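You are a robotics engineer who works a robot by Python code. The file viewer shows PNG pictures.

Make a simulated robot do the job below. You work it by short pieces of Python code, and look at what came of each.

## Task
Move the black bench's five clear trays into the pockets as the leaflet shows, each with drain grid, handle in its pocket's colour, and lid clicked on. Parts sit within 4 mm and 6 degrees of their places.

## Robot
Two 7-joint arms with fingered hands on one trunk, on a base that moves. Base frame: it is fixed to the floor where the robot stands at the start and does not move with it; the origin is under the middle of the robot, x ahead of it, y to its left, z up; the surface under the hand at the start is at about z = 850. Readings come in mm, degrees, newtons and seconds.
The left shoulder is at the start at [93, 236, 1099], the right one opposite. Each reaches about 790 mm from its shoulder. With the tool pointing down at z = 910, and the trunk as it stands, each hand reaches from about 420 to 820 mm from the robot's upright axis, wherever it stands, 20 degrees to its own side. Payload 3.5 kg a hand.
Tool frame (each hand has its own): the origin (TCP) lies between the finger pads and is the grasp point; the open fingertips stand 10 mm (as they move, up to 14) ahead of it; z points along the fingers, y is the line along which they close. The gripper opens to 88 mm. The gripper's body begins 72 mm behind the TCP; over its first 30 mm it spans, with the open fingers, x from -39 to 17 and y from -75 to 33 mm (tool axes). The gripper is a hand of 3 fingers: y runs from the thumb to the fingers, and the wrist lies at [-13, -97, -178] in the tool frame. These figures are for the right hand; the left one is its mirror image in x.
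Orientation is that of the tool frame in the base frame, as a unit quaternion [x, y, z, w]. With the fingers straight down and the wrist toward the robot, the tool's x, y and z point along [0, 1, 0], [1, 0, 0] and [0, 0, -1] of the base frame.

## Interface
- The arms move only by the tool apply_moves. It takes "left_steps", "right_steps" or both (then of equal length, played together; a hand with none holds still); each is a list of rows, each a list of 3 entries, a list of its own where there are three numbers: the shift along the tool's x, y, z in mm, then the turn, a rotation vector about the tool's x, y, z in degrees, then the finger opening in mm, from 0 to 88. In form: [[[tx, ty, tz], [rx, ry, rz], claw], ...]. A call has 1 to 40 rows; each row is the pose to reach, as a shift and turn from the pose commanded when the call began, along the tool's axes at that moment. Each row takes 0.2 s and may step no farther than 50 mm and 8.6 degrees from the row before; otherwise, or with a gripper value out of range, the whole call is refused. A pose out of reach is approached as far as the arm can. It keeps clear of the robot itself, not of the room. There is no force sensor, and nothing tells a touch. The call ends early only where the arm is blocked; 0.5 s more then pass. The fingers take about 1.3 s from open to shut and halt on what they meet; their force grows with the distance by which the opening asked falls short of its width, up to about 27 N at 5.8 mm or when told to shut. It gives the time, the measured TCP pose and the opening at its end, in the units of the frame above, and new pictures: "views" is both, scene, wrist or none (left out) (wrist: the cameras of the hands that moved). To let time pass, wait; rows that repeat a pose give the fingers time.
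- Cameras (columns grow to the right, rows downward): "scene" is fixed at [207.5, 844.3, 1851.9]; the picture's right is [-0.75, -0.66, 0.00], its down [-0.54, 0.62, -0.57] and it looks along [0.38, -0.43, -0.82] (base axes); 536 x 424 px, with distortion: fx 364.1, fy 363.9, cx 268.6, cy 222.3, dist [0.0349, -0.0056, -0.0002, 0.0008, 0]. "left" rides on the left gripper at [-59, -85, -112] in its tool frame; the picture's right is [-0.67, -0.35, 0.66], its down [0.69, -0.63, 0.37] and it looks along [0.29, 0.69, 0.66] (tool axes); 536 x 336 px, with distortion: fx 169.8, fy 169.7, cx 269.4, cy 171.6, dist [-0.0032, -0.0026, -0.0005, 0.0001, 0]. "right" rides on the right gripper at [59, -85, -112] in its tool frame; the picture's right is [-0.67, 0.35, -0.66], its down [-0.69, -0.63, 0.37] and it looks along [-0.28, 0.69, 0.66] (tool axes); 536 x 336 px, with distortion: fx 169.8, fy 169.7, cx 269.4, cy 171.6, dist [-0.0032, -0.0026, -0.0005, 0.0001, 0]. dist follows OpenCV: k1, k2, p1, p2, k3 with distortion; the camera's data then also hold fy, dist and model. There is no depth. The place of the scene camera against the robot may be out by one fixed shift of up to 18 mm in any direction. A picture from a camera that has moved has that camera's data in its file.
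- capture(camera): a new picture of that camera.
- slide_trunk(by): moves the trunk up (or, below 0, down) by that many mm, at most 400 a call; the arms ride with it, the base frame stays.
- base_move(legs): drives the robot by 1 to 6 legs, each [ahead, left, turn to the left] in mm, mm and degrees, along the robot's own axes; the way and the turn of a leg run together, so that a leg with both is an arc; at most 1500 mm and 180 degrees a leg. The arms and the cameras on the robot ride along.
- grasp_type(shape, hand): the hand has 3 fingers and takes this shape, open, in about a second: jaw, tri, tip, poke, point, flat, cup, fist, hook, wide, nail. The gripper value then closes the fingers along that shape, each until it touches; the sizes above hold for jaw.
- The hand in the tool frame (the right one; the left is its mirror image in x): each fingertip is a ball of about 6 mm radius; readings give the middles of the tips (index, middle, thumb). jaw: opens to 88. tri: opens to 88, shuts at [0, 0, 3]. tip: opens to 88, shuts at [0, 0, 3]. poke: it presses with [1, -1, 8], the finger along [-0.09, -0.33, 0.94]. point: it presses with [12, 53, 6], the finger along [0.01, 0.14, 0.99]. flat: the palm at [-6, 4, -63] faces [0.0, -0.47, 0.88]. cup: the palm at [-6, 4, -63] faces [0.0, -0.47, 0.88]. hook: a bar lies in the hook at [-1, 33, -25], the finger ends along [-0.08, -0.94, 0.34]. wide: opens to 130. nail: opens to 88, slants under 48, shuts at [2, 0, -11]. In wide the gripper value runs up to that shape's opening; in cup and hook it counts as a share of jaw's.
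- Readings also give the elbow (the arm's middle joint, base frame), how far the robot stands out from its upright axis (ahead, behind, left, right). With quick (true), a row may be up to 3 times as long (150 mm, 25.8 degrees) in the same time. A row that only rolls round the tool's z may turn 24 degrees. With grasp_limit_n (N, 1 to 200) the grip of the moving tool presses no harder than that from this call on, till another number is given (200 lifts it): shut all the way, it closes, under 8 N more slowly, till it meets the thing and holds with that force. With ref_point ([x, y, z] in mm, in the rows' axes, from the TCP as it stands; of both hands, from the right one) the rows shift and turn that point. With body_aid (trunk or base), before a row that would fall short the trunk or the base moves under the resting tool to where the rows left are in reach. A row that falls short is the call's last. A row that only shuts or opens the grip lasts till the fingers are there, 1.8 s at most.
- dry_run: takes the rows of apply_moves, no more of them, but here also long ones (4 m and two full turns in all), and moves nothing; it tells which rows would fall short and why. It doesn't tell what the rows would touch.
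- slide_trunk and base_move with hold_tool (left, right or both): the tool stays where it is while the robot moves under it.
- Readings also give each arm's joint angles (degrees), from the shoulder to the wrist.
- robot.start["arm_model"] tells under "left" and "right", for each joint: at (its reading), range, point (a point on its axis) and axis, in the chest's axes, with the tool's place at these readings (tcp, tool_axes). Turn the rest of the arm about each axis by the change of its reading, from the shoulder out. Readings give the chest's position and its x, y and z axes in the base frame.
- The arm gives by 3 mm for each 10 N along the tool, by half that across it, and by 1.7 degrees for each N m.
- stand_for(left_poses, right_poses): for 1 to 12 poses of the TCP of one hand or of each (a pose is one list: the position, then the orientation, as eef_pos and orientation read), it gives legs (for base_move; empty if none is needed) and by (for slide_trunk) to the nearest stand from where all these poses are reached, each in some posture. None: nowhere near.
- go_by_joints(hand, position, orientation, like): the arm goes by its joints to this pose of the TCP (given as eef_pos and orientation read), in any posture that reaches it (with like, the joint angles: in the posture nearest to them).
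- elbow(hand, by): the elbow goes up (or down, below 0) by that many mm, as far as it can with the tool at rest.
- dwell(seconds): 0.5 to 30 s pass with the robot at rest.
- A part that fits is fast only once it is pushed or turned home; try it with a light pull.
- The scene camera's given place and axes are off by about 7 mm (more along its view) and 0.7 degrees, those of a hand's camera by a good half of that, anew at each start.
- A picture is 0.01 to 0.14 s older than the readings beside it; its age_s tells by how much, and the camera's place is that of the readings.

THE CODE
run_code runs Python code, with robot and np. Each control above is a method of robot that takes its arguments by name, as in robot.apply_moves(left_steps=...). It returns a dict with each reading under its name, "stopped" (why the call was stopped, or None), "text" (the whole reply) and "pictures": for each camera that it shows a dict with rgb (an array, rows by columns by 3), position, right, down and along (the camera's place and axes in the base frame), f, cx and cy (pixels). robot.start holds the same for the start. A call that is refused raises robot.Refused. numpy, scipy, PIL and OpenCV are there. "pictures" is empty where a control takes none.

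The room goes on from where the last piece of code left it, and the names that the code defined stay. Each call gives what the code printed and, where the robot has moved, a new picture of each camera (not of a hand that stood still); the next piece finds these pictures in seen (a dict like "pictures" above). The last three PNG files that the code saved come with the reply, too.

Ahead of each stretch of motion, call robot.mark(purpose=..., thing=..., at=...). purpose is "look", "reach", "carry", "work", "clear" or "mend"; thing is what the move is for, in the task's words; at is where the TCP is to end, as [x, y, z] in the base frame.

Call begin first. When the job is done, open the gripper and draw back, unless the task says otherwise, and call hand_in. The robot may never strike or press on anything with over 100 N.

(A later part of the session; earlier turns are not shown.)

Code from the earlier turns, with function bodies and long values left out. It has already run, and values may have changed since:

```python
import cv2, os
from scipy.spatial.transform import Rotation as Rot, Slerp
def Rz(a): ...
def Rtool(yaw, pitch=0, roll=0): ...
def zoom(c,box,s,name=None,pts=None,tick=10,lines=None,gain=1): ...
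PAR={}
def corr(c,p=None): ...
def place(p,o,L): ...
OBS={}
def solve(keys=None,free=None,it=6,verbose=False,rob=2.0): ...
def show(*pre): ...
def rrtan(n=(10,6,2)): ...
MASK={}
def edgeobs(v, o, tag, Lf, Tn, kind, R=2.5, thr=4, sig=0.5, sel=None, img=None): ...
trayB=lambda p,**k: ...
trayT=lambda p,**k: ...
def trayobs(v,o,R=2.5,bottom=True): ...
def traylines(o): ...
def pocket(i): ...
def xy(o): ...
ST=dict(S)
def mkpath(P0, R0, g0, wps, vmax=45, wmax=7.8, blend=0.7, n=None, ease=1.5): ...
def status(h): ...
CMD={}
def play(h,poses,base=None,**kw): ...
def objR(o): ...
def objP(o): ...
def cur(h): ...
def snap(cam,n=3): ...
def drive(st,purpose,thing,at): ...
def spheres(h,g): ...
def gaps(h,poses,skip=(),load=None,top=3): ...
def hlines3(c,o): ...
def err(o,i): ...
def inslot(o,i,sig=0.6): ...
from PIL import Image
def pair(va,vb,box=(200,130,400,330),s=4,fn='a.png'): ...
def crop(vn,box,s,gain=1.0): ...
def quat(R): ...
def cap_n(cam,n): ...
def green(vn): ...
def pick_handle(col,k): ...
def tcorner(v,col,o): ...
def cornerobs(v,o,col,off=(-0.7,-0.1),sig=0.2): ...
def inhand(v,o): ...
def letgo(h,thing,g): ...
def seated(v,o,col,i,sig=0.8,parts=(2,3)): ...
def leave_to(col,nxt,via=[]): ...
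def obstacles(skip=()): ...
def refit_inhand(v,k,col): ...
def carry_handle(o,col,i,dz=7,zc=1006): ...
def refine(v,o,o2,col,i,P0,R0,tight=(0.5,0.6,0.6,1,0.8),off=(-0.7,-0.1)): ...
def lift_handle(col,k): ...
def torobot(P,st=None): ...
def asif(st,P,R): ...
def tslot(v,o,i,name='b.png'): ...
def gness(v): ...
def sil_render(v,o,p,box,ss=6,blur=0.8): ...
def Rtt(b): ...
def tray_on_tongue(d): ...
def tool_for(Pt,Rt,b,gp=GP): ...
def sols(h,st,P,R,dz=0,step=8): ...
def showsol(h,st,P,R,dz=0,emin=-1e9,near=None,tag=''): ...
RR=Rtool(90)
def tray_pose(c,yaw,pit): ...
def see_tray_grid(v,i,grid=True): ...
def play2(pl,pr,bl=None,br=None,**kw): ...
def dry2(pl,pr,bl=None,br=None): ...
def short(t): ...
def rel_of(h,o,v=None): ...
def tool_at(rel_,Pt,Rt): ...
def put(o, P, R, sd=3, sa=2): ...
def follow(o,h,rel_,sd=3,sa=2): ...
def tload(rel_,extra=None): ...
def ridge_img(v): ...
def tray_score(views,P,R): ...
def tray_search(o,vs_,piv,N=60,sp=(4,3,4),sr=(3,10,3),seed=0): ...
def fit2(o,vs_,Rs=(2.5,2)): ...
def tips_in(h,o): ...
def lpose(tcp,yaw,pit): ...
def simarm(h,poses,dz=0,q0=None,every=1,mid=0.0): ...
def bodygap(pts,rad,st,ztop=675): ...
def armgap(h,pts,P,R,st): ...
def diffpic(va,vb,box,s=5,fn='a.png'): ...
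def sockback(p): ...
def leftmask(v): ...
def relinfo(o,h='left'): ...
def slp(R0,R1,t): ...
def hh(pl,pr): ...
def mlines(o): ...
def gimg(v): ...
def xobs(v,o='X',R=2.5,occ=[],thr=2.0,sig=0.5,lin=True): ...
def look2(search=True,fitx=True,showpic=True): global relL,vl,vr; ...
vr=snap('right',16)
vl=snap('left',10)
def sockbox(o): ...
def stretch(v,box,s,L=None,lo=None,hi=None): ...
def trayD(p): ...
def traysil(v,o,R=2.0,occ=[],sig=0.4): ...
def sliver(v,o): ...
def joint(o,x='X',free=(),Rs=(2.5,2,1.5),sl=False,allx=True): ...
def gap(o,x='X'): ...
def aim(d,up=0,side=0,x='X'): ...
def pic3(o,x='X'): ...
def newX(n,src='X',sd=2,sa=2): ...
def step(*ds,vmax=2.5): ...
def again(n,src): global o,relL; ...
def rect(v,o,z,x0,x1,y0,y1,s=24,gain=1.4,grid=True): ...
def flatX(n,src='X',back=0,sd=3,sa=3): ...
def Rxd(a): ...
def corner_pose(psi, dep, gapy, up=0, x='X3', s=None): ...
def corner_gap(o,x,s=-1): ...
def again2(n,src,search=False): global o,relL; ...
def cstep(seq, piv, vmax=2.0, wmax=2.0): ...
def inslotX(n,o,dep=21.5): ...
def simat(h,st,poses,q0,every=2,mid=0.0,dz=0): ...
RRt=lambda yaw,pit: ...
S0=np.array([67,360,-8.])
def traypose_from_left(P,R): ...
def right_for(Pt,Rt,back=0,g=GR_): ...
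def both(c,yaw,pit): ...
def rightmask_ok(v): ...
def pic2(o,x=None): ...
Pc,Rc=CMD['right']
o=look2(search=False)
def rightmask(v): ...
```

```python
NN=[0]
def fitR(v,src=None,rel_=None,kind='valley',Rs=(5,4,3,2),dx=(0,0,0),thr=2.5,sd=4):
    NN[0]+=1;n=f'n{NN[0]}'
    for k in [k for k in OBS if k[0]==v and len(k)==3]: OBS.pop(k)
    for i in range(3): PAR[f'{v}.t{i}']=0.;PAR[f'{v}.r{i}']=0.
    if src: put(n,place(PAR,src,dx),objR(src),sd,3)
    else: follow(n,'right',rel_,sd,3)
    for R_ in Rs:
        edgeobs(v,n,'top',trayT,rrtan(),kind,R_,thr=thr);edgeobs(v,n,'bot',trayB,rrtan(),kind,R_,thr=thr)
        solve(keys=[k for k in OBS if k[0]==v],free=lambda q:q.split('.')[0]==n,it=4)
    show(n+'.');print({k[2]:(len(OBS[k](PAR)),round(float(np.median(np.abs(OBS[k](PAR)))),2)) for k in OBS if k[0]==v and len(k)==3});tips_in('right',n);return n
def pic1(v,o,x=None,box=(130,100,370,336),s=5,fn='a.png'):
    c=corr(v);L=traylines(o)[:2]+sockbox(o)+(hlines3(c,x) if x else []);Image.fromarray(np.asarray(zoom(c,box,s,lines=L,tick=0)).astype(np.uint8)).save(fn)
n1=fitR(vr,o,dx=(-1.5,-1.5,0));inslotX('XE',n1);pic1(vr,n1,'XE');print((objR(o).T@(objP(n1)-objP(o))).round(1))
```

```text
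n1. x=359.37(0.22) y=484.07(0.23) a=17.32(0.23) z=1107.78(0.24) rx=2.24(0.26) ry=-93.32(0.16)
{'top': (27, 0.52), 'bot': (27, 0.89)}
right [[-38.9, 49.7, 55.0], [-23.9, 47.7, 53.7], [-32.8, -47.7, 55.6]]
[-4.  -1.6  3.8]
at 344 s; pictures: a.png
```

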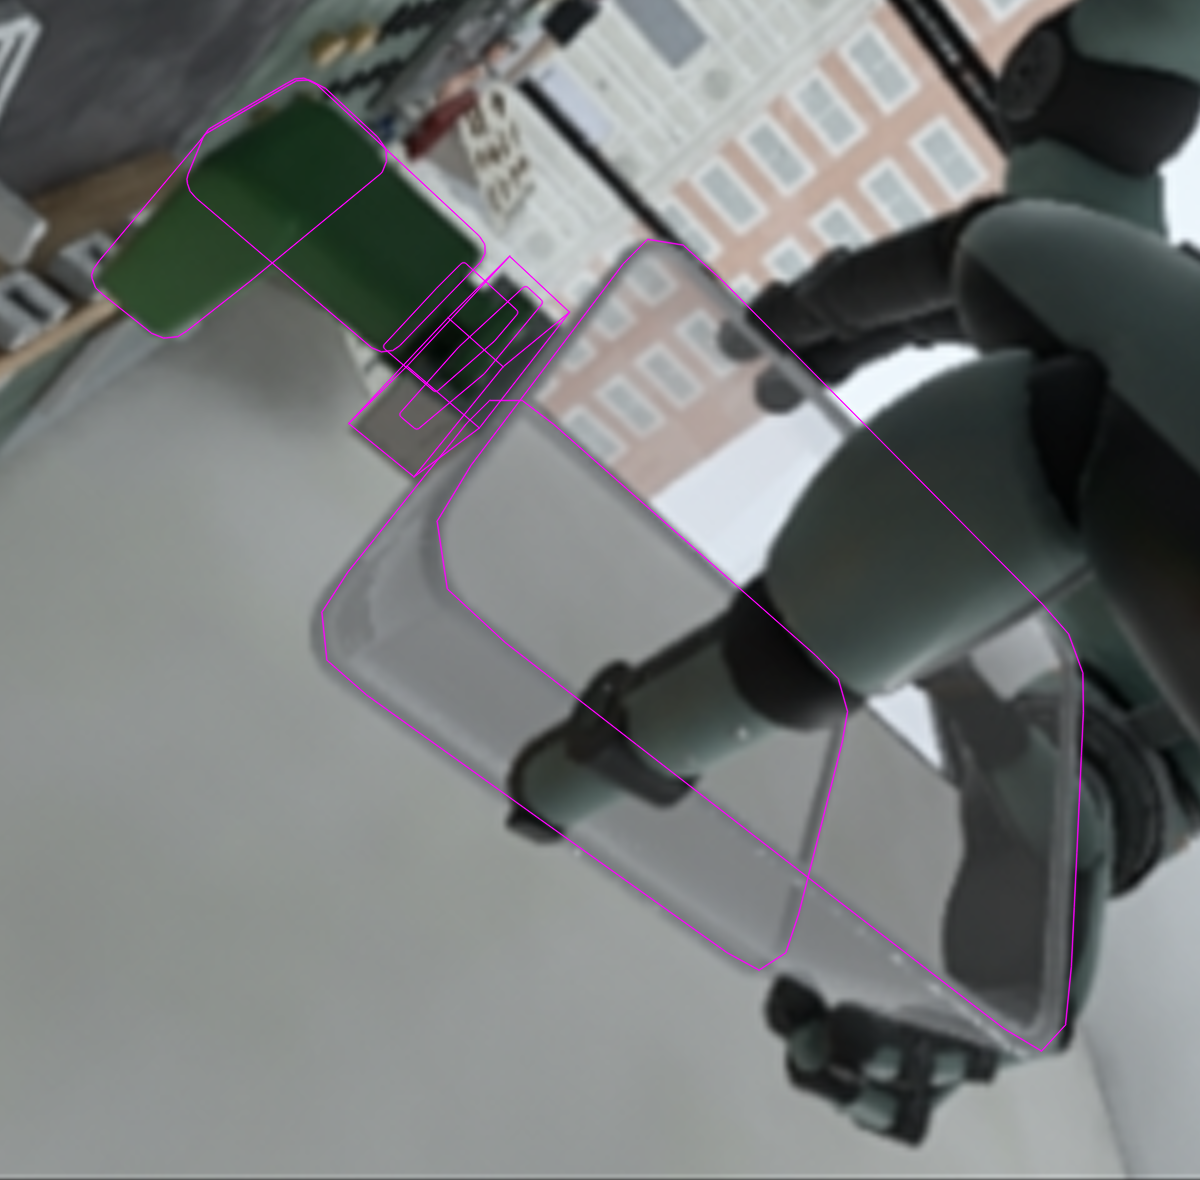

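```python
Pl,Rl=cur('left');Pr,Rr=cur('right');Pt0,Rt0=objP(o),objR(o)
relLb=rel_of('left',o);relRb=rel_of('right',o);pivL=np.array([51.5,0,29.]);gR=Rt0.T@(Pr-Pt0);print(gR.round(1))
def Ryd(a): return Rot.from_euler('y',a,degrees=True).as_matrix()
def both2(c,R,beta):
    P=np.array(c,float)-R@gR;pr_=tool_at(relRb,P,R)
    Rb=R@Ryd(beta);pl_=tool_at(relLb,P+R@pivL-Rb@pivL,Rb);return pl_,pr_
cE,RE=asif(S0,[545,440,1075.],Rz(16)@Ryd(-27));print(cE.round())
N=16;t=np.arange(N)+.5;v=np.minimum(1,np.minimum(t,N-t)/3);u=np.cumsum(v)/v.sum()
for BETA in (-36,):
    seq=[both2(Pr+(cE-Pr)*s,slp(Rt0,RE,s),BETA*s**1.3) for s in u]
    pl=[(*s[0],60) for s in seq];pr=[(*s[1],60) for s in seq]
    print(BETA,'left z end',pl[-1][1][:,2].round(2),'in tray',(RE.T@pl[-1][1][:,2]).round(2));print(short(dry2(pl,pr)))
    simarm('left',pl,every=3,mid=0.03);simarm('right',pr,every=3,mid=0.03)
def hands(pl,pr):
    out=[]
    for (P,R,g),(P2,R2,g2) in zip(pl,pr):
        A_=spheres('left',80);B_2=spheres('right',80);d=np.linalg.norm((P+A_[:,:3]@R.T)[:,None]-(P2+B_2[:,:3]@R2.T)[None],axis=2)-A_[:,3][:,None]-B_2[:,3][None];out.append(round(d.min()))
    return out
print(hands(pl,pr))
```

```text
[-37.5   0.8  60.8]
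[ 281.  468. 1075.]
-36 left z end [-0.53 -0.23 -0.82] in tray [-0.88 -0.09 -0.47]
every row is in reach
0 [333, 474, 1165] e0 [97, 68, -41, 90, 144, -101, 25] elbow [182, 776, 1169] wrist [324, 587, 1333]
3 [346, 479, 1158] e0 [95, 65, -39, 82, 150, -106, 25] elbow [192, 764, 1157] wrist [360, 598, 1321]
6 [360, 484, 1144] e0 [92, 60, -36, 74, 155, -113, 26] elbow [202, 749, 1141] wrist [397, 609, 1299]
9 [369, 487, 1125] e0 [89, 56, -33, 67, 158, -118, 27] elbow [210, 737, 1122] wrist [425, 617, 1270]
12 [373, 488, 1102] e0 [86, 53, -30, 63, 160, -122, 28] elbow [214, 729, 1102] wrist [443, 622, 1238]
15 [373, 488, 1091] e0 [83, 52, -28, 63, 161, -123, 29] elbow [214, 726, 1090] wrist [449, 624, 1221]
0 [306, 469, 1071] e0 [64, 19, -42, 116, 39, -46, -48] elbow [91, 89, 931] wrist [168, 321, 1082]
3 [302, 469, 1072] e0 [73, 23, -44, 116, 50, -57, -34] elbow [114, 80, 976] wrist [168, 324, 1119]
6 [296, 468, 1073] e0 [84, 27, -47, 112, 68, -65, -21] elbow [134, 76, 1038] wrist [177, 331, 1163]
9 [290, 468, 1074] e0 [94, 29, -50, 105, 88, -69, -16] elbow [142, 81, 1093] wrist [197, 341, 1202]
12 [284, 468, 1075] e0 [101, 27, -51, 94, 107, -77, -15] elbow [146, 99, 1124] wrist [226, 353, 1232]
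15 [281, 468, 1075] e0 [102, 25, -50, 88, 115, -83, -13] elbow [149, 114, 1129] wrist [243, 360, 1243]
[69, 69, 69, 69, 69, 69, 69, 69, 69, 69, 69, 69, 69, 69, 69, 69]
at 344 s; pictures: scene
```

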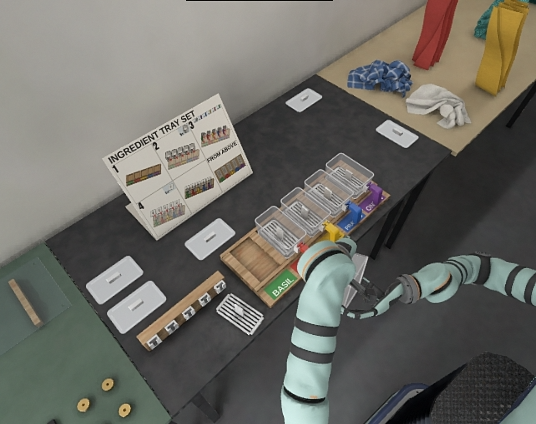

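```python
BETA=-39
seq=[both2(Pr+(cE-Pr)*s,slp(Rt0,RE,s),BETA*s**1.2) for s in u]
pl=[(*s[0],60) for s in seq];pr=[(*s[1],60) for s in seq];t=short(dry2(pl,pr));print(t)
relR=rel_of('right',n1) if False else None
if 'every row' in t:
    robot.mark(purpose='mend',thing='BASIL tray with green handle',at=[float(x) for x in cE.round()])
    play2(pl,pr,(Pl,Rl),(Pr,Rr));print(ST['left_elbow'],ST['right_elbow'])
    vl=snap('left',4);vr=snap('right',4);rightmask(vr);follow('n2','right',relRb);NN[0]=2
    pic1(vr,'n2')
```

```text
every row is in reach
left pos [ 375.7  491.8 1093.1] yaw -72.8 z-axis [-0.494 -0.225 -0.84 ] gap 76.6 q [86, 57, -36, 66, 162, -116, 23] stopped None t 347.5
right pos [ 278.1  470.3 1076.2] yaw 103.7 z-axis [ 0.408  0.092 -0.908] gap 85.8 q [97, 20, -41, 90, 111, -94, -8] stopped None t 347.5
[207.6, 742.3, 1111.4] [149.7, 129.5, 1102.0]
at 347 s; pictures: scene, right, left, a.png
```

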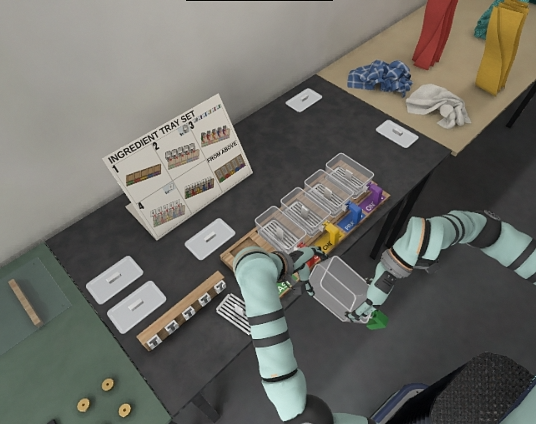

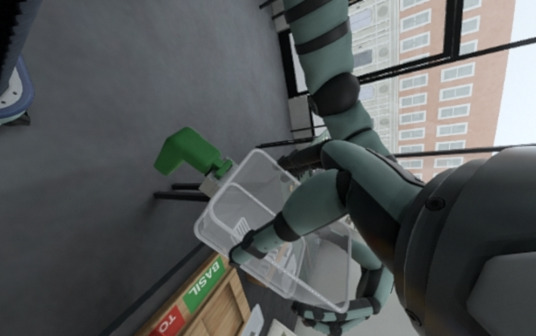

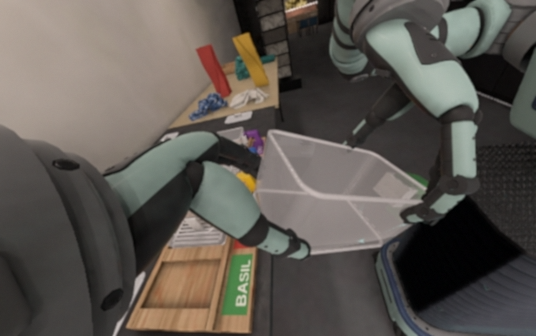

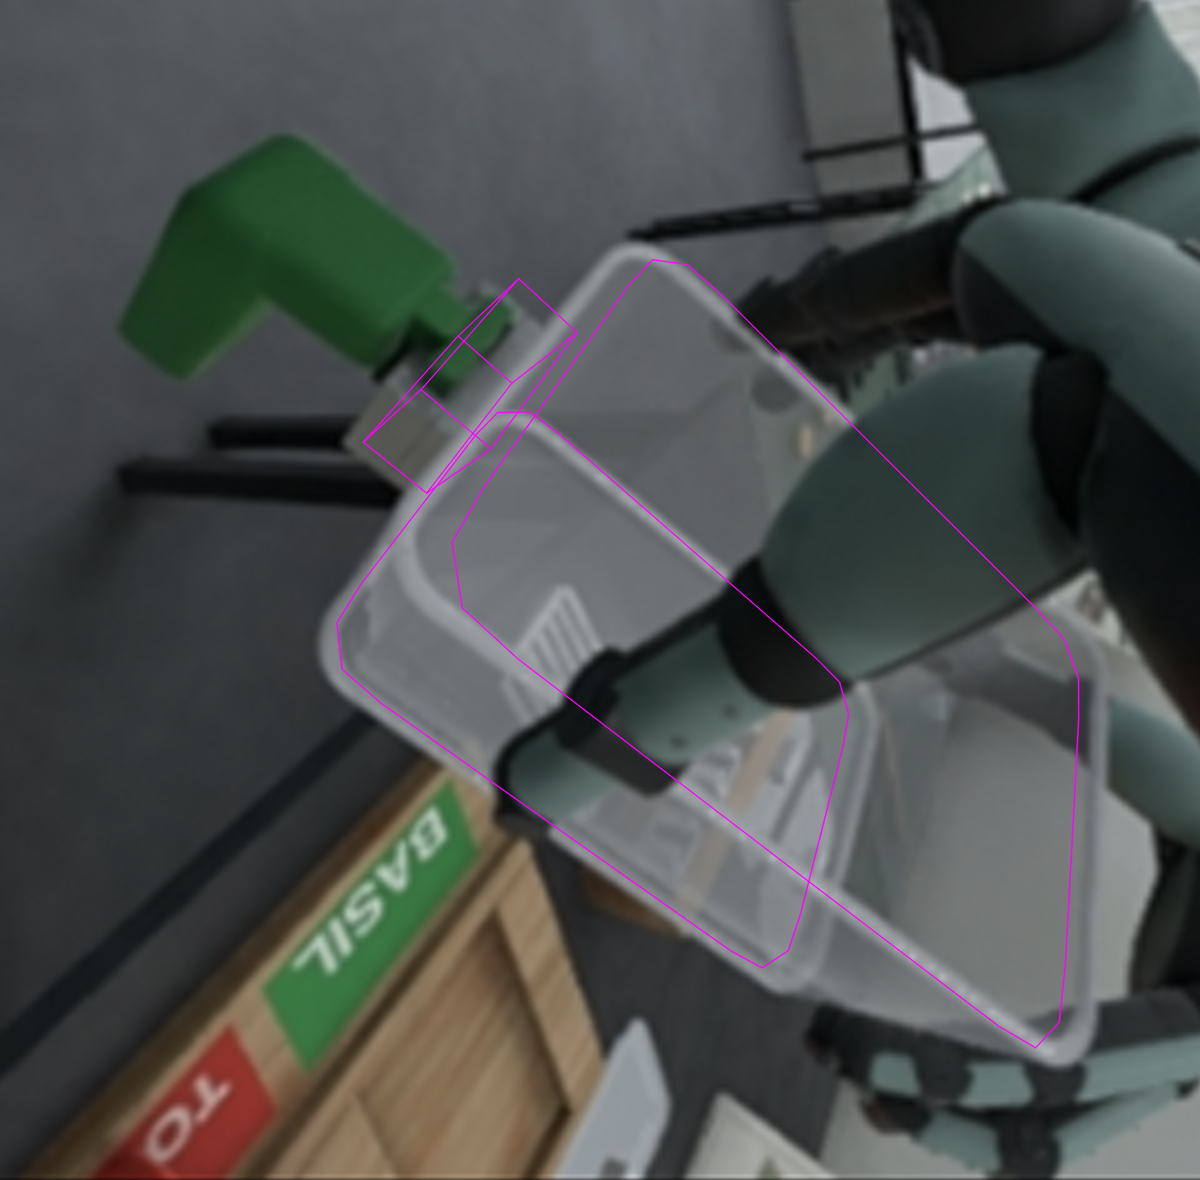

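```python
print(ST['right_fingertips'],ST['left_fingertips'])
tray_search('n2',[vr],np.array([-35,0,57.]),sp=(3,2,3),sr=(2,3,2))
n3=fitR(vr,'n2',kind='ridge',Rs=(3,2,2),thr=3);inslotX('XE',n3);pic1(vr,n3,'XE');tips_in('left',n3)
relR=rel_of('right',n3);print(relR[0].round(1),np.degrees(Rot.from_matrix(relR[1]@RR).as_rotvec()).round(1))
Image.fromarray(stretch(vl,(230,60,500,290),4,None)).save('b.png')
```

```text
[[6.9, 49.4, 2.5], [-9.6, 45.5, 2.3], [3.5, -50.7, 1.6]] [[-3.3, 47.3, 3.4], [7.7, 44.0, 4.5], [0.9, -45.5, 2.2]]
[(565, [-4.7, -1.1, 0.8, -1.1, -5.0, -1.0]), (564, [-4.1, -1.2, 0.7, -0.7, -4.9, -1.0]), (563, [-4.3, -1.4, 0.6, -0.6, -5.1, -1.0])]
n3. x=337.52(0.23) y=480.66(0.20) a=12.76(0.16) z=1043.32(0.16) rx=0.05(0.13) ry=-32.40(0.15)
{'top': (29, 0.6), 'bot': (32, 0.31)}
right [[-40.9, 51.1, 58.8], [-24.5, 47.5, 56.9], [-35.7, -48.9, 59.1]]
left [[61.3, -46.3, 24.7], [64.6, -42.9, 14.2], [54.0, 46.1, 18.7]]
[-40.5  -2.5  55.4] [ 0.1 -7.6  1. ]
at 347 s; pictures: a.png, b.png
```

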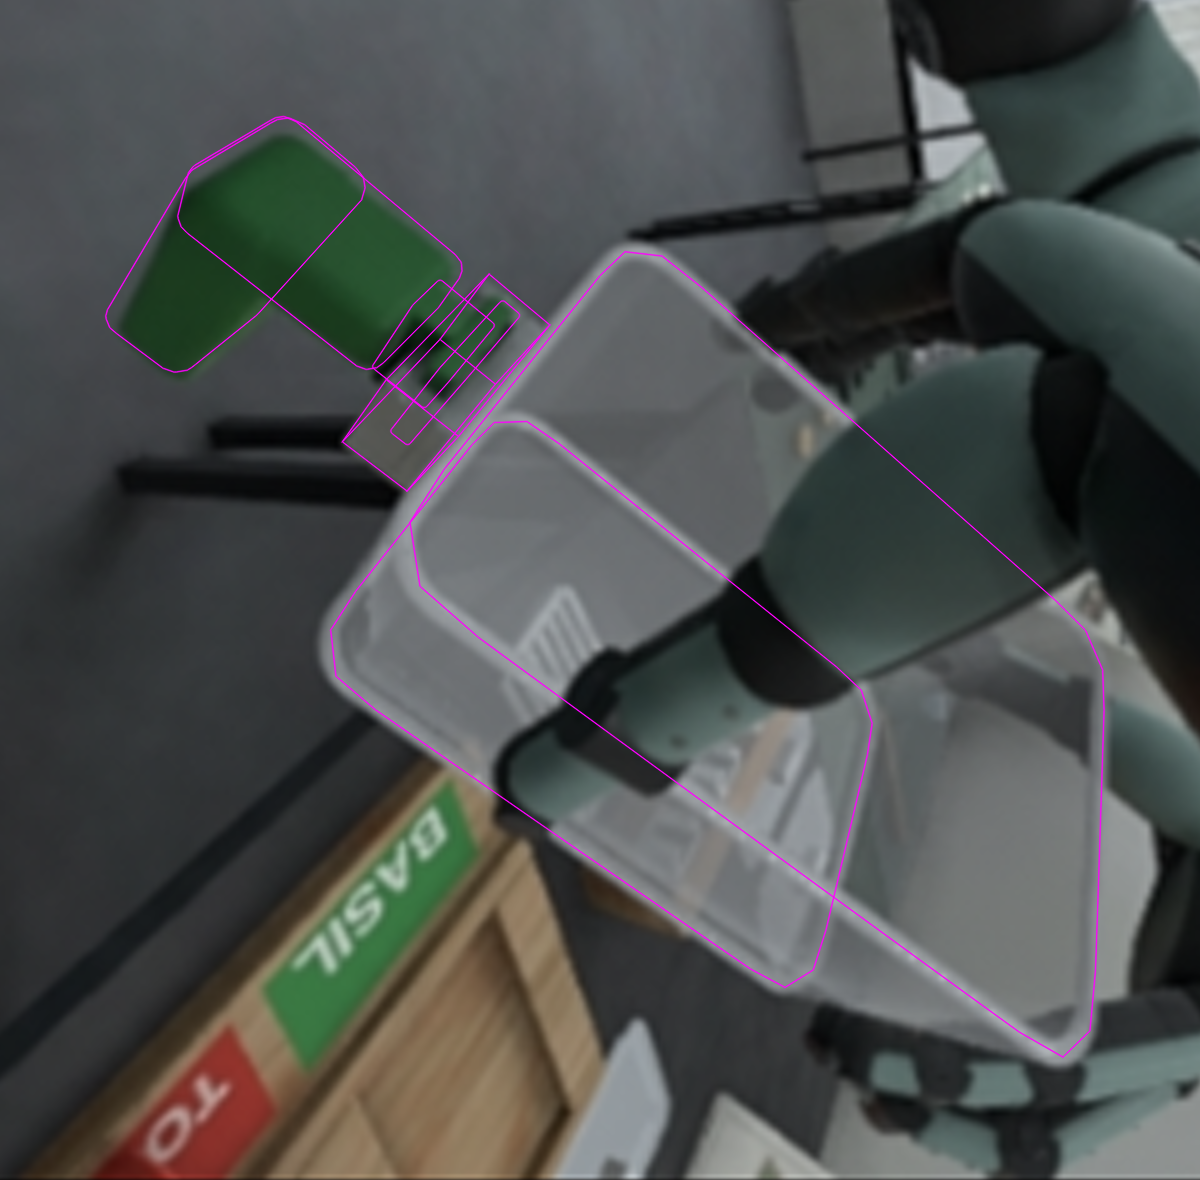

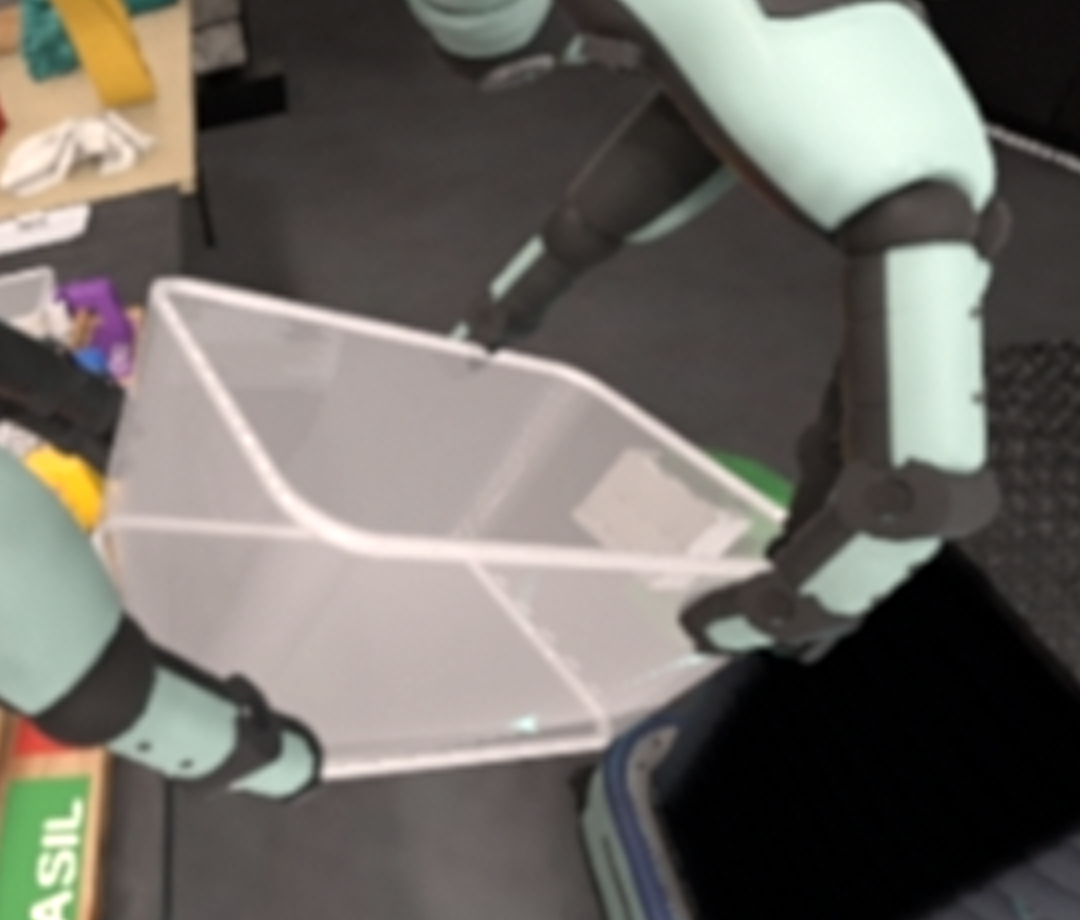

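```python
r=drive(S0,'mend','BASIL tray with green handle',[545,440,1075])
print(ST['left_elbow'],ST['right_elbow'])
vl=snap('left',4);vr=snap('right',4);rightmask(vr)
n4=fitR(vr,rel_=relR,kind='ridge',Rs=(3,2,2),thr=3);inslotX('XE',n4);pic1(vr,n4,'XE');tips_in('left',n4)
relR=rel_of('right',n4);print(relR[0].round(1),np.degrees(Rot.from_matrix(relR[1]@RR).as_rotvec()).round(1))
```

```text
leg [270.  -2.] -> [64.0, 358.0, -8.3] stopped None clear 143
left pos [ 641.7  465.  1093.7] yaw -70.7 z-axis [-0.486 -0.245 -0.839] gap 76.4 q [86, 57, -36, 65, 162, -116, 23] stopped None t 353.7
right pos [ 545.6  440.3 1075.8] yaw 105.1 z-axis [ 0.404  0.105 -0.909] gap 86.2 q [97, 20, -42, 90, 111, -93, -7] stopped None t 353.7
[464.1, 707.9, 1107.6] [427.7, 96.2, 1101.1]
n4. x=603.90(0.22) y=453.13(0.22) a=14.84(0.17) z=1042.66(0.15) rx=-0.25(0.13) ry=-32.46(0.15)
{'top': (30, 0.48), 'bot': (30, 0.46)}
right [[-40.6, 51.2, 59.3], [-26.0, 46.5, 55.6], [-34.2, -48.8, 60.5]]
left [[62.1, -44.9, 25.4], [64.9, -41.5, 11.8], [54.2, 45.3, 19.1]]
[-41.   -2.2  55.6] [ 0.2 -7.8  0.4]
at 354 s; pictures: scene, right, left, a.png
```

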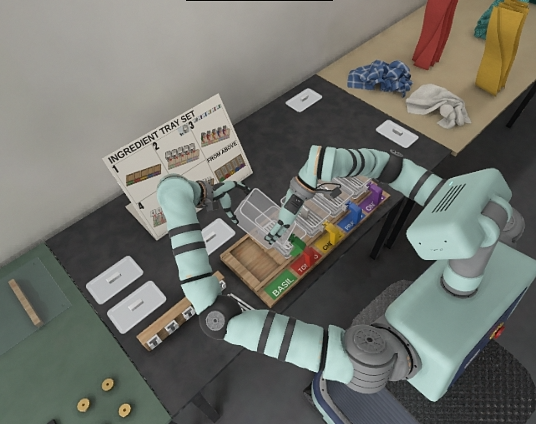

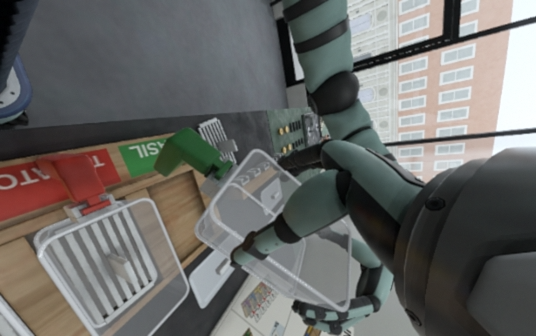

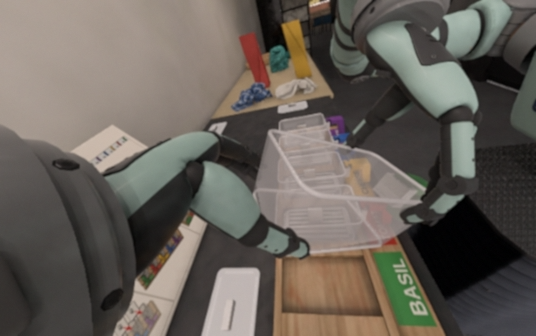

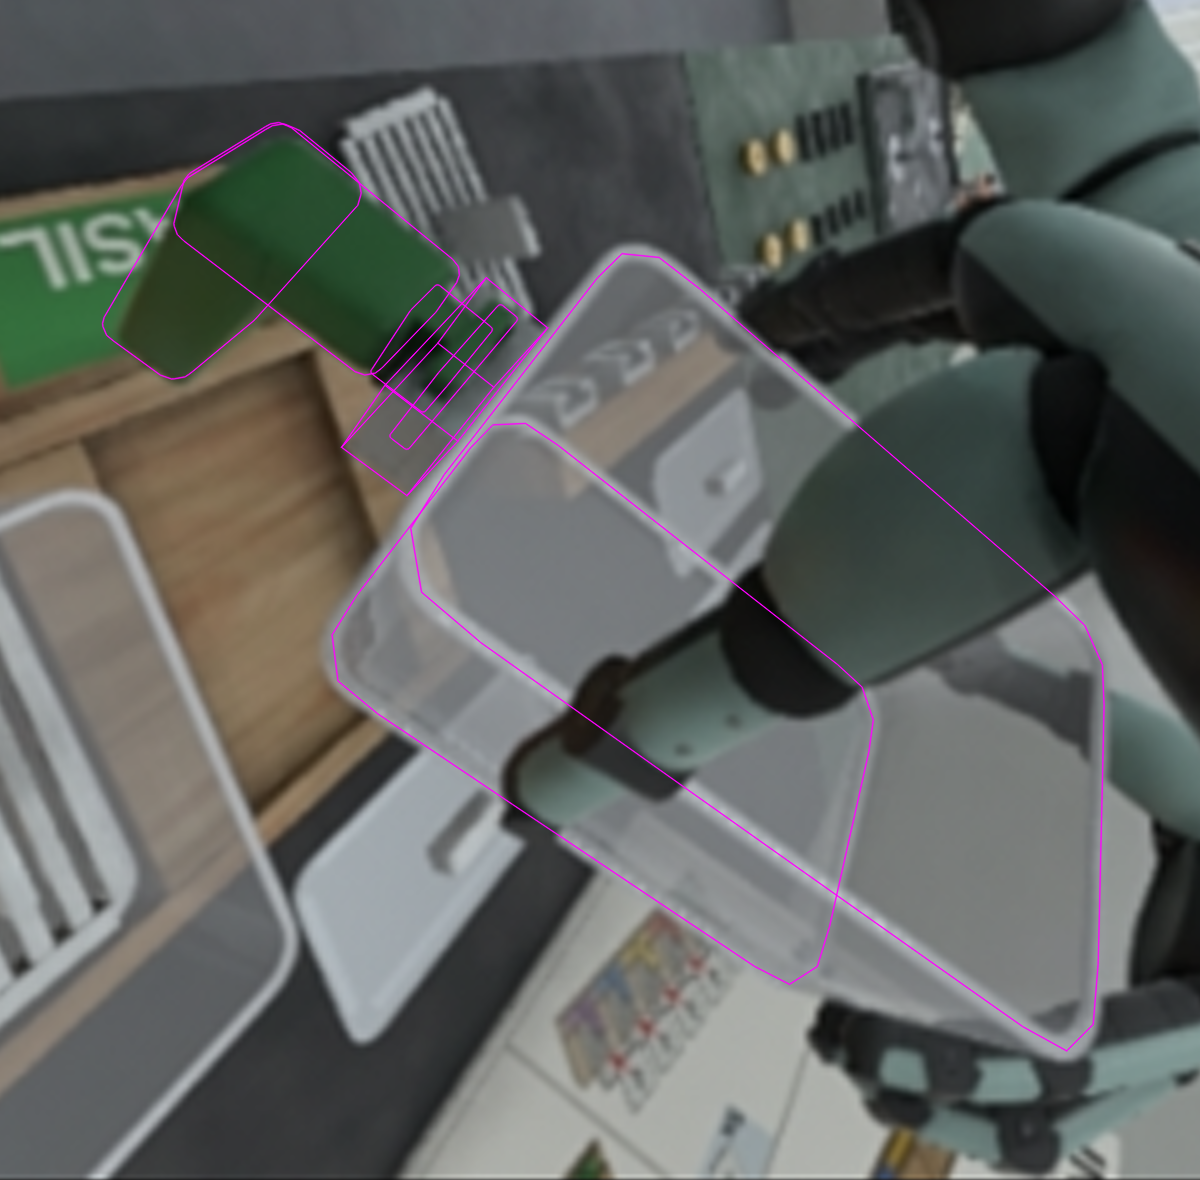

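```python
Pl,Rl=cur('left');Pr,Rr=cur('right');Pt0,Rt0=objP(n4),objR(n4)
relLb=rel_of('left',n4);relRb=rel_of('right',n4);pivL=np.array([58.5,0,19.]);gR=Rt0.T@(Pr-Pt0);print(gR.round(1))
N=8;t=np.arange(N)+.5;v=np.minimum(1,np.minimum(t,N-t)/2.5);u=np.cumsum(v)/v.sum()
for yaw,cE in ((0,[560,477,1010]),(6,[560,472,1015])):
    RE=Rz(yaw)@Ryd(-32);cE=np.array(cE,float)
    seq=[both2(Pr+(cE-Pr)*s*np.array([1,1,s**0.5]),slp(Rt0,RE,s),0) for s in u]
    pl=[(*s[0],60) for s in seq];pr=[(*s[1],60) for s in seq]
    print(short(dry2(pl,pr)));simarm('left',pl,every=7,mid=0.03);simarm('right',pr,every=7,mid=0.03);print(gaps('right',pr,load=tload(relRb)),gaps('left',pl))
```

```text
[-33.1   1.8  60.6]
left hand would fall short: row 6, 7, 8 (row 6: joint 5 at its end (1 is at the shoulder); short by 6.0 mm and 1.0 degrees; another posture of the arm reaches the last po
0 [642, 466, 1093] e0 [85, 55, -34, 63, 161, -119, 24] elbow [469, 703, 1104] wrist [708, 602, 1227]
7 [660, 477, 1026] e17 [85, 39, -19, 42, 163, -154, 28] elbow [488, 638, 1074] wrist [759, 593, 1160]
0 [545, 441, 1076] e0 [98, 20, -43, 89, 111, -91, -8] elbow [429, 94, 1103] wrist [509, 332, 1243]
7 [560, 477, 1010] e0 [99, 17, -56, 88, 93, -78, 6] elbow [429, 113, 1097] wrist [499, 380, 1177]
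[('Q2', (np.float64(17.3), 5, 18)), ('rack', (np.float64(37.0), 7, 56)), ('Q2s', (np.float64(52.8), 5, 18))] [('Q2', (np.float64(83.9), 7, 4)), ('holder', (np.float64(114.2), 7, 8)), ('F2f', (np.float64(125.5), 7, 4))]
every row is in reach
0 [642, 466, 1093] e0 [85, 55, -34, 63, 161, -119, 24] elbow [469, 704, 1103] wrist [708, 603, 1227]
7 [659, 482, 1031] e0 [83, 46, -28, 50, 163, -136, 19] elbow [480, 671, 1075] wrist [746, 608, 1165]
0 [545, 441, 1076] e0 [98, 20, -43, 89, 111, -91, -9] elbow [429, 94, 1103] wrist [510, 332, 1243]
7 [560, 472, 1015] e0 [97, 18, -54, 87, 98, -79, -3] elbow [429, 108, 1092] wrist [510, 369, 1182]
[('Q2', (np.float64(14.8), 6, 18)), ('rack', (np.float64(42.0), 7, 56)), ('Q2s', (np.float64(51.1), 3, 61))] [('Q2', (np.float64(91.5), 7, 4)), ('holder', (np.float64(116.0), 7, 8)), ('F2f', (np.float64(134.1), 7, 4))]
at 354 s; pictures: scene
```

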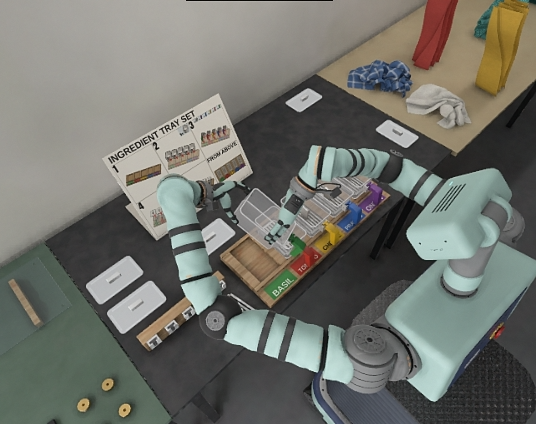

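```python
CMD['left']=cur('left');letgo('left','BASIL tray with green handle',108)
vl=snap('left',4);vr=snap('right',4);rightmask(vr)
n5=fitR(vr,rel_=relR,kind='ridge',Rs=(3,2,2),thr=3);inslotX('XE',n5);pic1(vr,n5,'XE');tips_in('left',n5)
relR=rel_of('right',n5);print(relR[0].round(1),np.degrees(Rot.from_matrix(relR[1]@RR).as_rotvec()).round(1),ST['right_finger_gap'])
```

```text
left pos [ 638.2  464.1 1091.7] yaw -71.5 z-axis [-0.48  -0.232 -0.846] gap 109.2 q [86, 57, -36, 66, 162, -116, 22] stopped None t 356.5
[[-5.1, 59.9, -4.7], [10.9, 60.2, -2.5], [0.3, -61.2, -3.5]]
n5. x=606.10(0.34) y=454.40(0.30) a=14.27(0.17) z=1041.56(0.25) rx=0.22(0.15) ry=-30.63(0.22)
{'top': (23, 0.79), 'bot': (20, 0.64)}
right [[-41.5, 48.5, 60.1], [-28.6, 47.3, 58.1], [-34.3, -50.1, 60.6]]
left [[62.1, -56.4, 34.7], [67.6, -56.6, 19.5], [50.6, 63.9, 25.3]]
[-41.5  -1.7  57.4] [-0.1 -5.8  1.6] 83.5
at 357 s; pictures: scene, left, a.png
```

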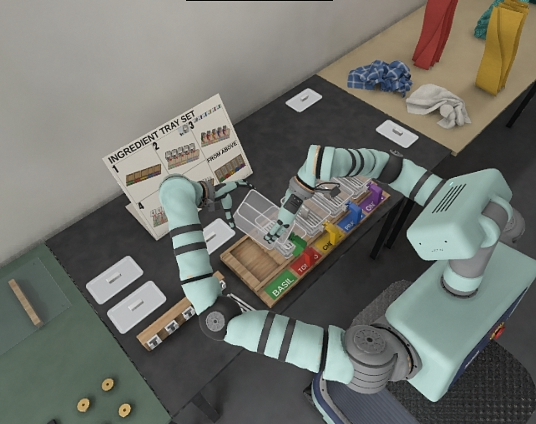

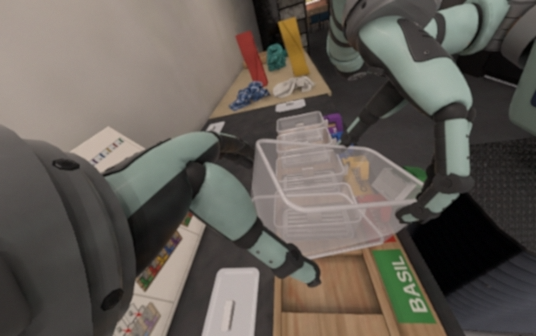

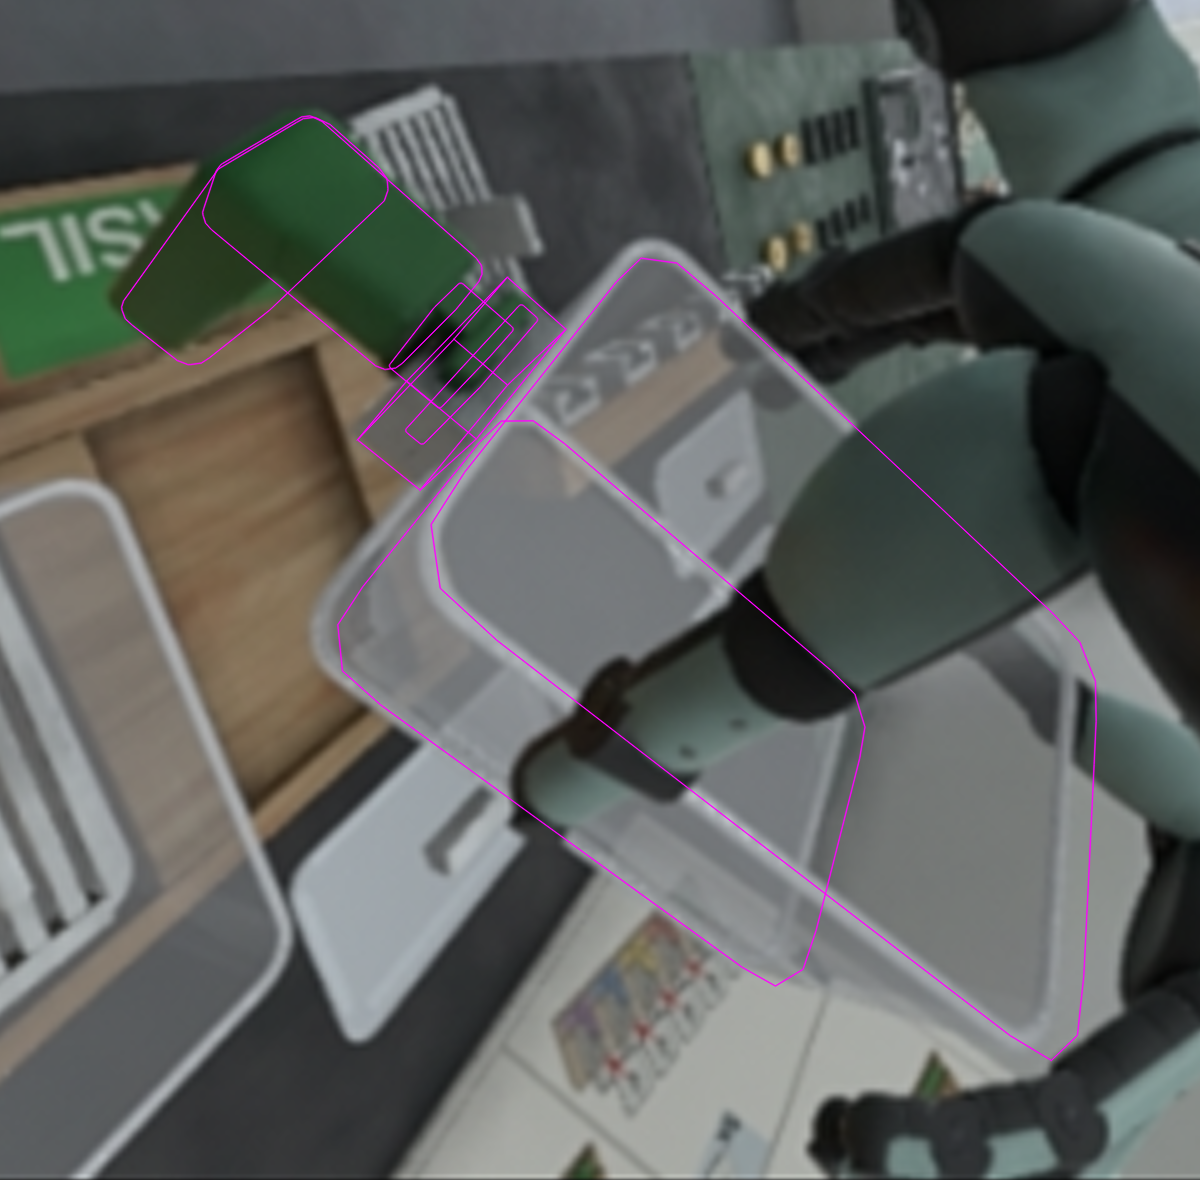

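```python
def seeR(rel_,search=True,sp=(3,2,3),sr=(2,4,2)):
    global vr
    vr=snap('right',4);rightmask(vr);follow('nn','right',rel_)
    if search: tray_search('nn',[vr],np.array([-35,0,57.]),sp=sp,sr=sr)
    n=fitR(vr,'nn',kind='ridge',Rs=(2.5,2,2),thr=3);inslotX('XE',n);pic1(vr,n,'XE')
    r_=rel_of('right',n);print(r_[0].round(1),np.degrees(Rot.from_matrix(r_[1]@RR).as_rotvec()).round(1),ST['right_finger_gap']);return n,r_
n6,relR=seeR(relR,sr=(2,5,2));tips_in('left',n6)
```

```text
[(490, [-1.6, -0.4, 0.6, 0.1, 3.3, 1.4]), (490, [-1.7, -0.4, 0.6, 0.0, 3.3, 1.3]), (490, [-1.6, -0.2, 0.3, 0.0, 3.3, 1.2])]
n6. x=602.90(0.25) y=454.17(0.23) a=15.72(0.17) z=1037.71(0.17) rx=-0.42(0.13) ry=-27.34(0.15)
{'top': (29, 0.3), 'bot': (25, 0.18)}
right [[-39.1, 49.0, 59.5], [-26.1, 47.4, 58.3], [-34.4, -49.8, 60.5]]
[-37.   -1.   59.5] [-0.1 -2.5  0.2] 83.5
left [[63.1, -58.5, 40.3], [69.5, -58.9, 25.4], [55.2, 62.0, 30.1]]
at 357 s; pictures: a.png
```

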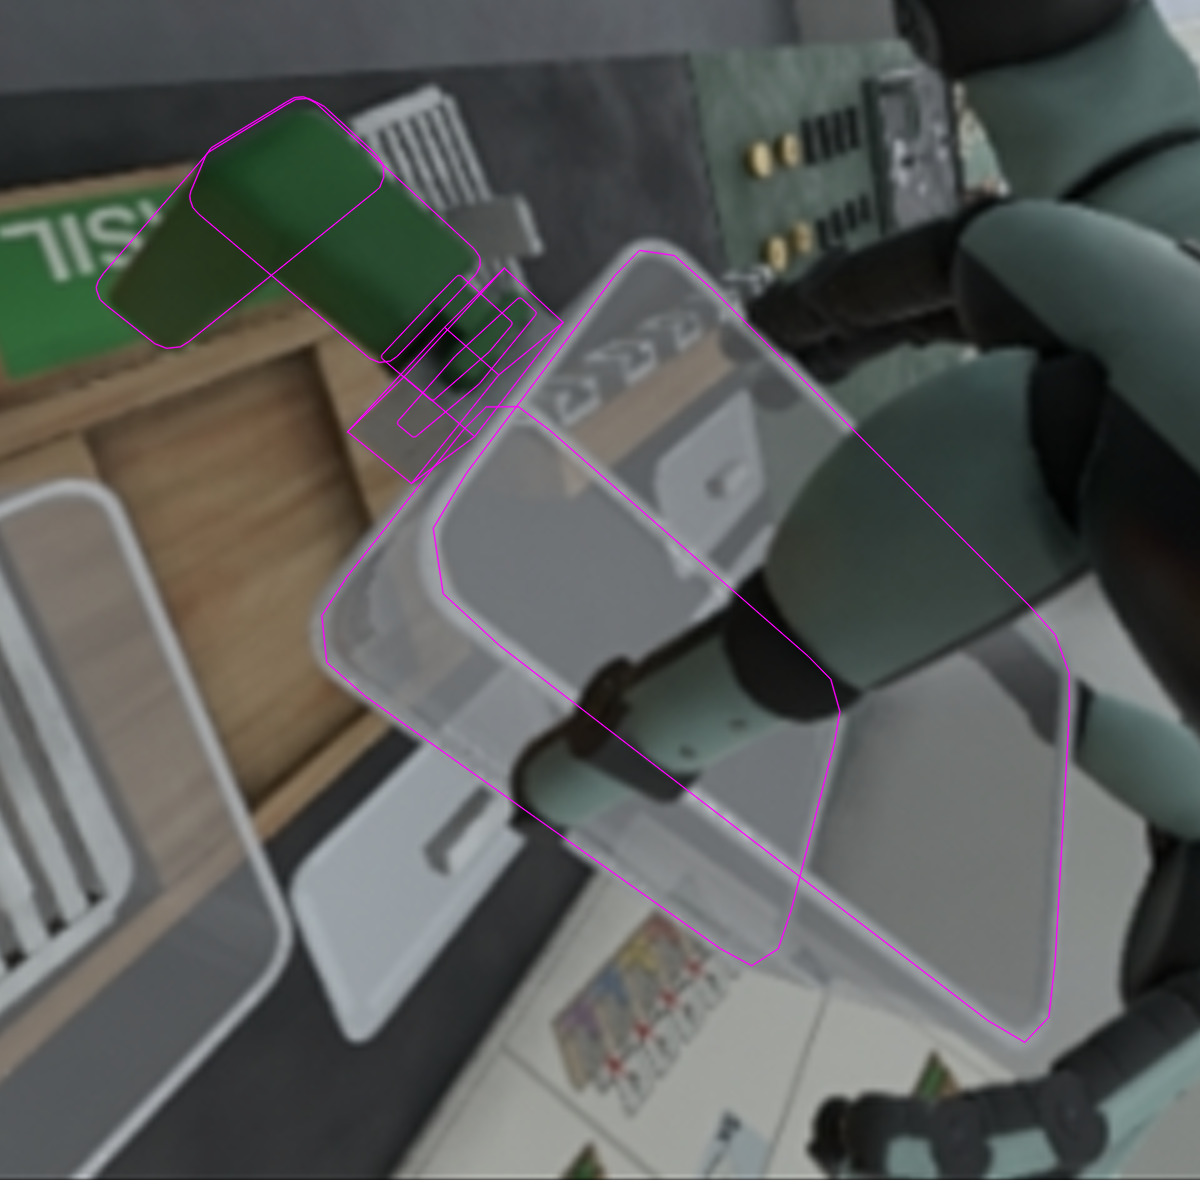

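```python
Pl,Rl=cur('left');Pr,Rr=cur('right');Pq=np.array([*pocket(1)[:2],871.2]);Rq=Rz(PAR['rack.a']);print(Pq,PAR['rack.a'],xy('F0'),PAR['F0.a'])
Pt0,Rt0=objP(n6),objR(n6);gR=Rt0.T@(Pr-Pt0)
def rpose(c,R): return tool_at(relR,np.array(c,float)-R@gR,R)
cq=Pq+Rq@gR
wr=[(*rpose(Pr+[2,2,-6],Rz(15)@Ryd(-19)),60),(*rpose(cq+[-4,-3,95],Rz(0)@Ryd(-4)),60),(*rpose(cq+[0,0,28],Rq),60)]
wl=[(Pl-Rl[:,2]*48,slp(Rl,Rtool(-75),0.25),108),(np.array([640,550,1160.]),slp(Rl,Rtool(-78),0.7),90),(np.array([560,655,1100.]),Rtool(-80),60),(np.array([530,655,1000.]),Rtool(-81),40)]
pr=mkpath(Pr,Rr,60,wr,vmax=20,wmax=3.6,ease=3,blend=1.2);pl=mkpath(Pl,Rl,108,wl,vmax=36,ease=1.5,blend=0.8,n=len(pr))
n=max(len(pl),len(pr));pr+= [pr[-1]]*(n-len(pr));t=short(dry2(pl,pr));print(n,t)
def hh2(pl,pr,rel_):
    out=[]
    for (P,R,g),(P2,R2,g2) in zip(pl,pr):
        A_=spheres('left',g);B_2=np.vstack([spheres('right',100),tload(rel_)[1]]);d=np.linalg.norm((P+A_[:,:3]@R.T)[:,None]-(P2+B_2[:,:3]@R2.T)[None],axis=2)-A_[:,3][:,None]-B_2[:,3][None];out.append(round(d.min()))
    return out
print(hh2(pl,pr,relR));print(gaps('right',pr,load=tload(relR)),gaps('left',pl))
simarm('left',pl,every=4,mid=0.03);simarm('right',pr,every=4,mid=0.03)
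```

```text
[604.15464804 473.48112757 871.2       ] -4.41150253495099 [522.80230123 626.2689731 ] 8.916077030828562
15 every row is in reach
[9, 13, 20, 33, 52, 53, 62, 62, 63, 75, 85, 85, 85, 79, 78]
[('Q2', (np.float64(17.3), 10, 18)), ('rack', (np.float64(17.8), 14, 18)), ('F2', (np.float64(32.0), 14, 24))] [('holder', (np.float64(72.7), 14, 4)), ('F0f', (np.float64(84.1), 14, 0)), ('F0', (np.float64(130.1), 14, 0))]
0 [642, 467, 1099] e0 [87, 55, -34, 64, 161, -119, 23] elbow [468, 704, 1110] wrist [704, 601, 1239]
4 [642, 541, 1156] e0 [94, 66, -35, 66, 161, -127, 17] elbow [445, 738, 1158] wrist [663, 653, 1324]
8 [584, 624, 1118] e1 [75, 87, -29, 88, 163, -115, 0] elbow [361, 827, 1148] wrist [586, 724, 1294]
12 [541, 655, 1035] e0 [31, 96, 0, 103, 158, -97, -19] elbow [287, 866, 1131] wrist [537, 753, 1213]
14 [530, 655, 1000] e0 [21, 91, 8, 107, 152, -96, -19] elbow [278, 872, 1101] wrist [527, 753, 1178]
0 [546, 440, 1076] e0 [98, 20, -43, 88, 112, -92, -10] elbow [428, 95, 1104] wrist [513, 331, 1244]
4 [551, 447, 1063] e0 [101, 18, -47, 78, 120, -93, -8] elbow [429, 112, 1117] wrist [543, 346, 1238]
8 [563, 469, 1034] e0 [102, 12, -48, 67, 119, -93, 0] elbow [428, 143, 1108] wrist [568, 372, 1212]
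12 [569, 477, 973] e0 [95, 8, -48, 64, 113, -90, 2] elbow [424, 153, 1069] wrist [582, 379, 1151]
14 [570, 477, 960] e0 [94, 7, -48, 64, 112, -90, 2] elbow [423, 154, 1061] wrist [583, 379, 1138]
at 357 s; pictures: scene
```

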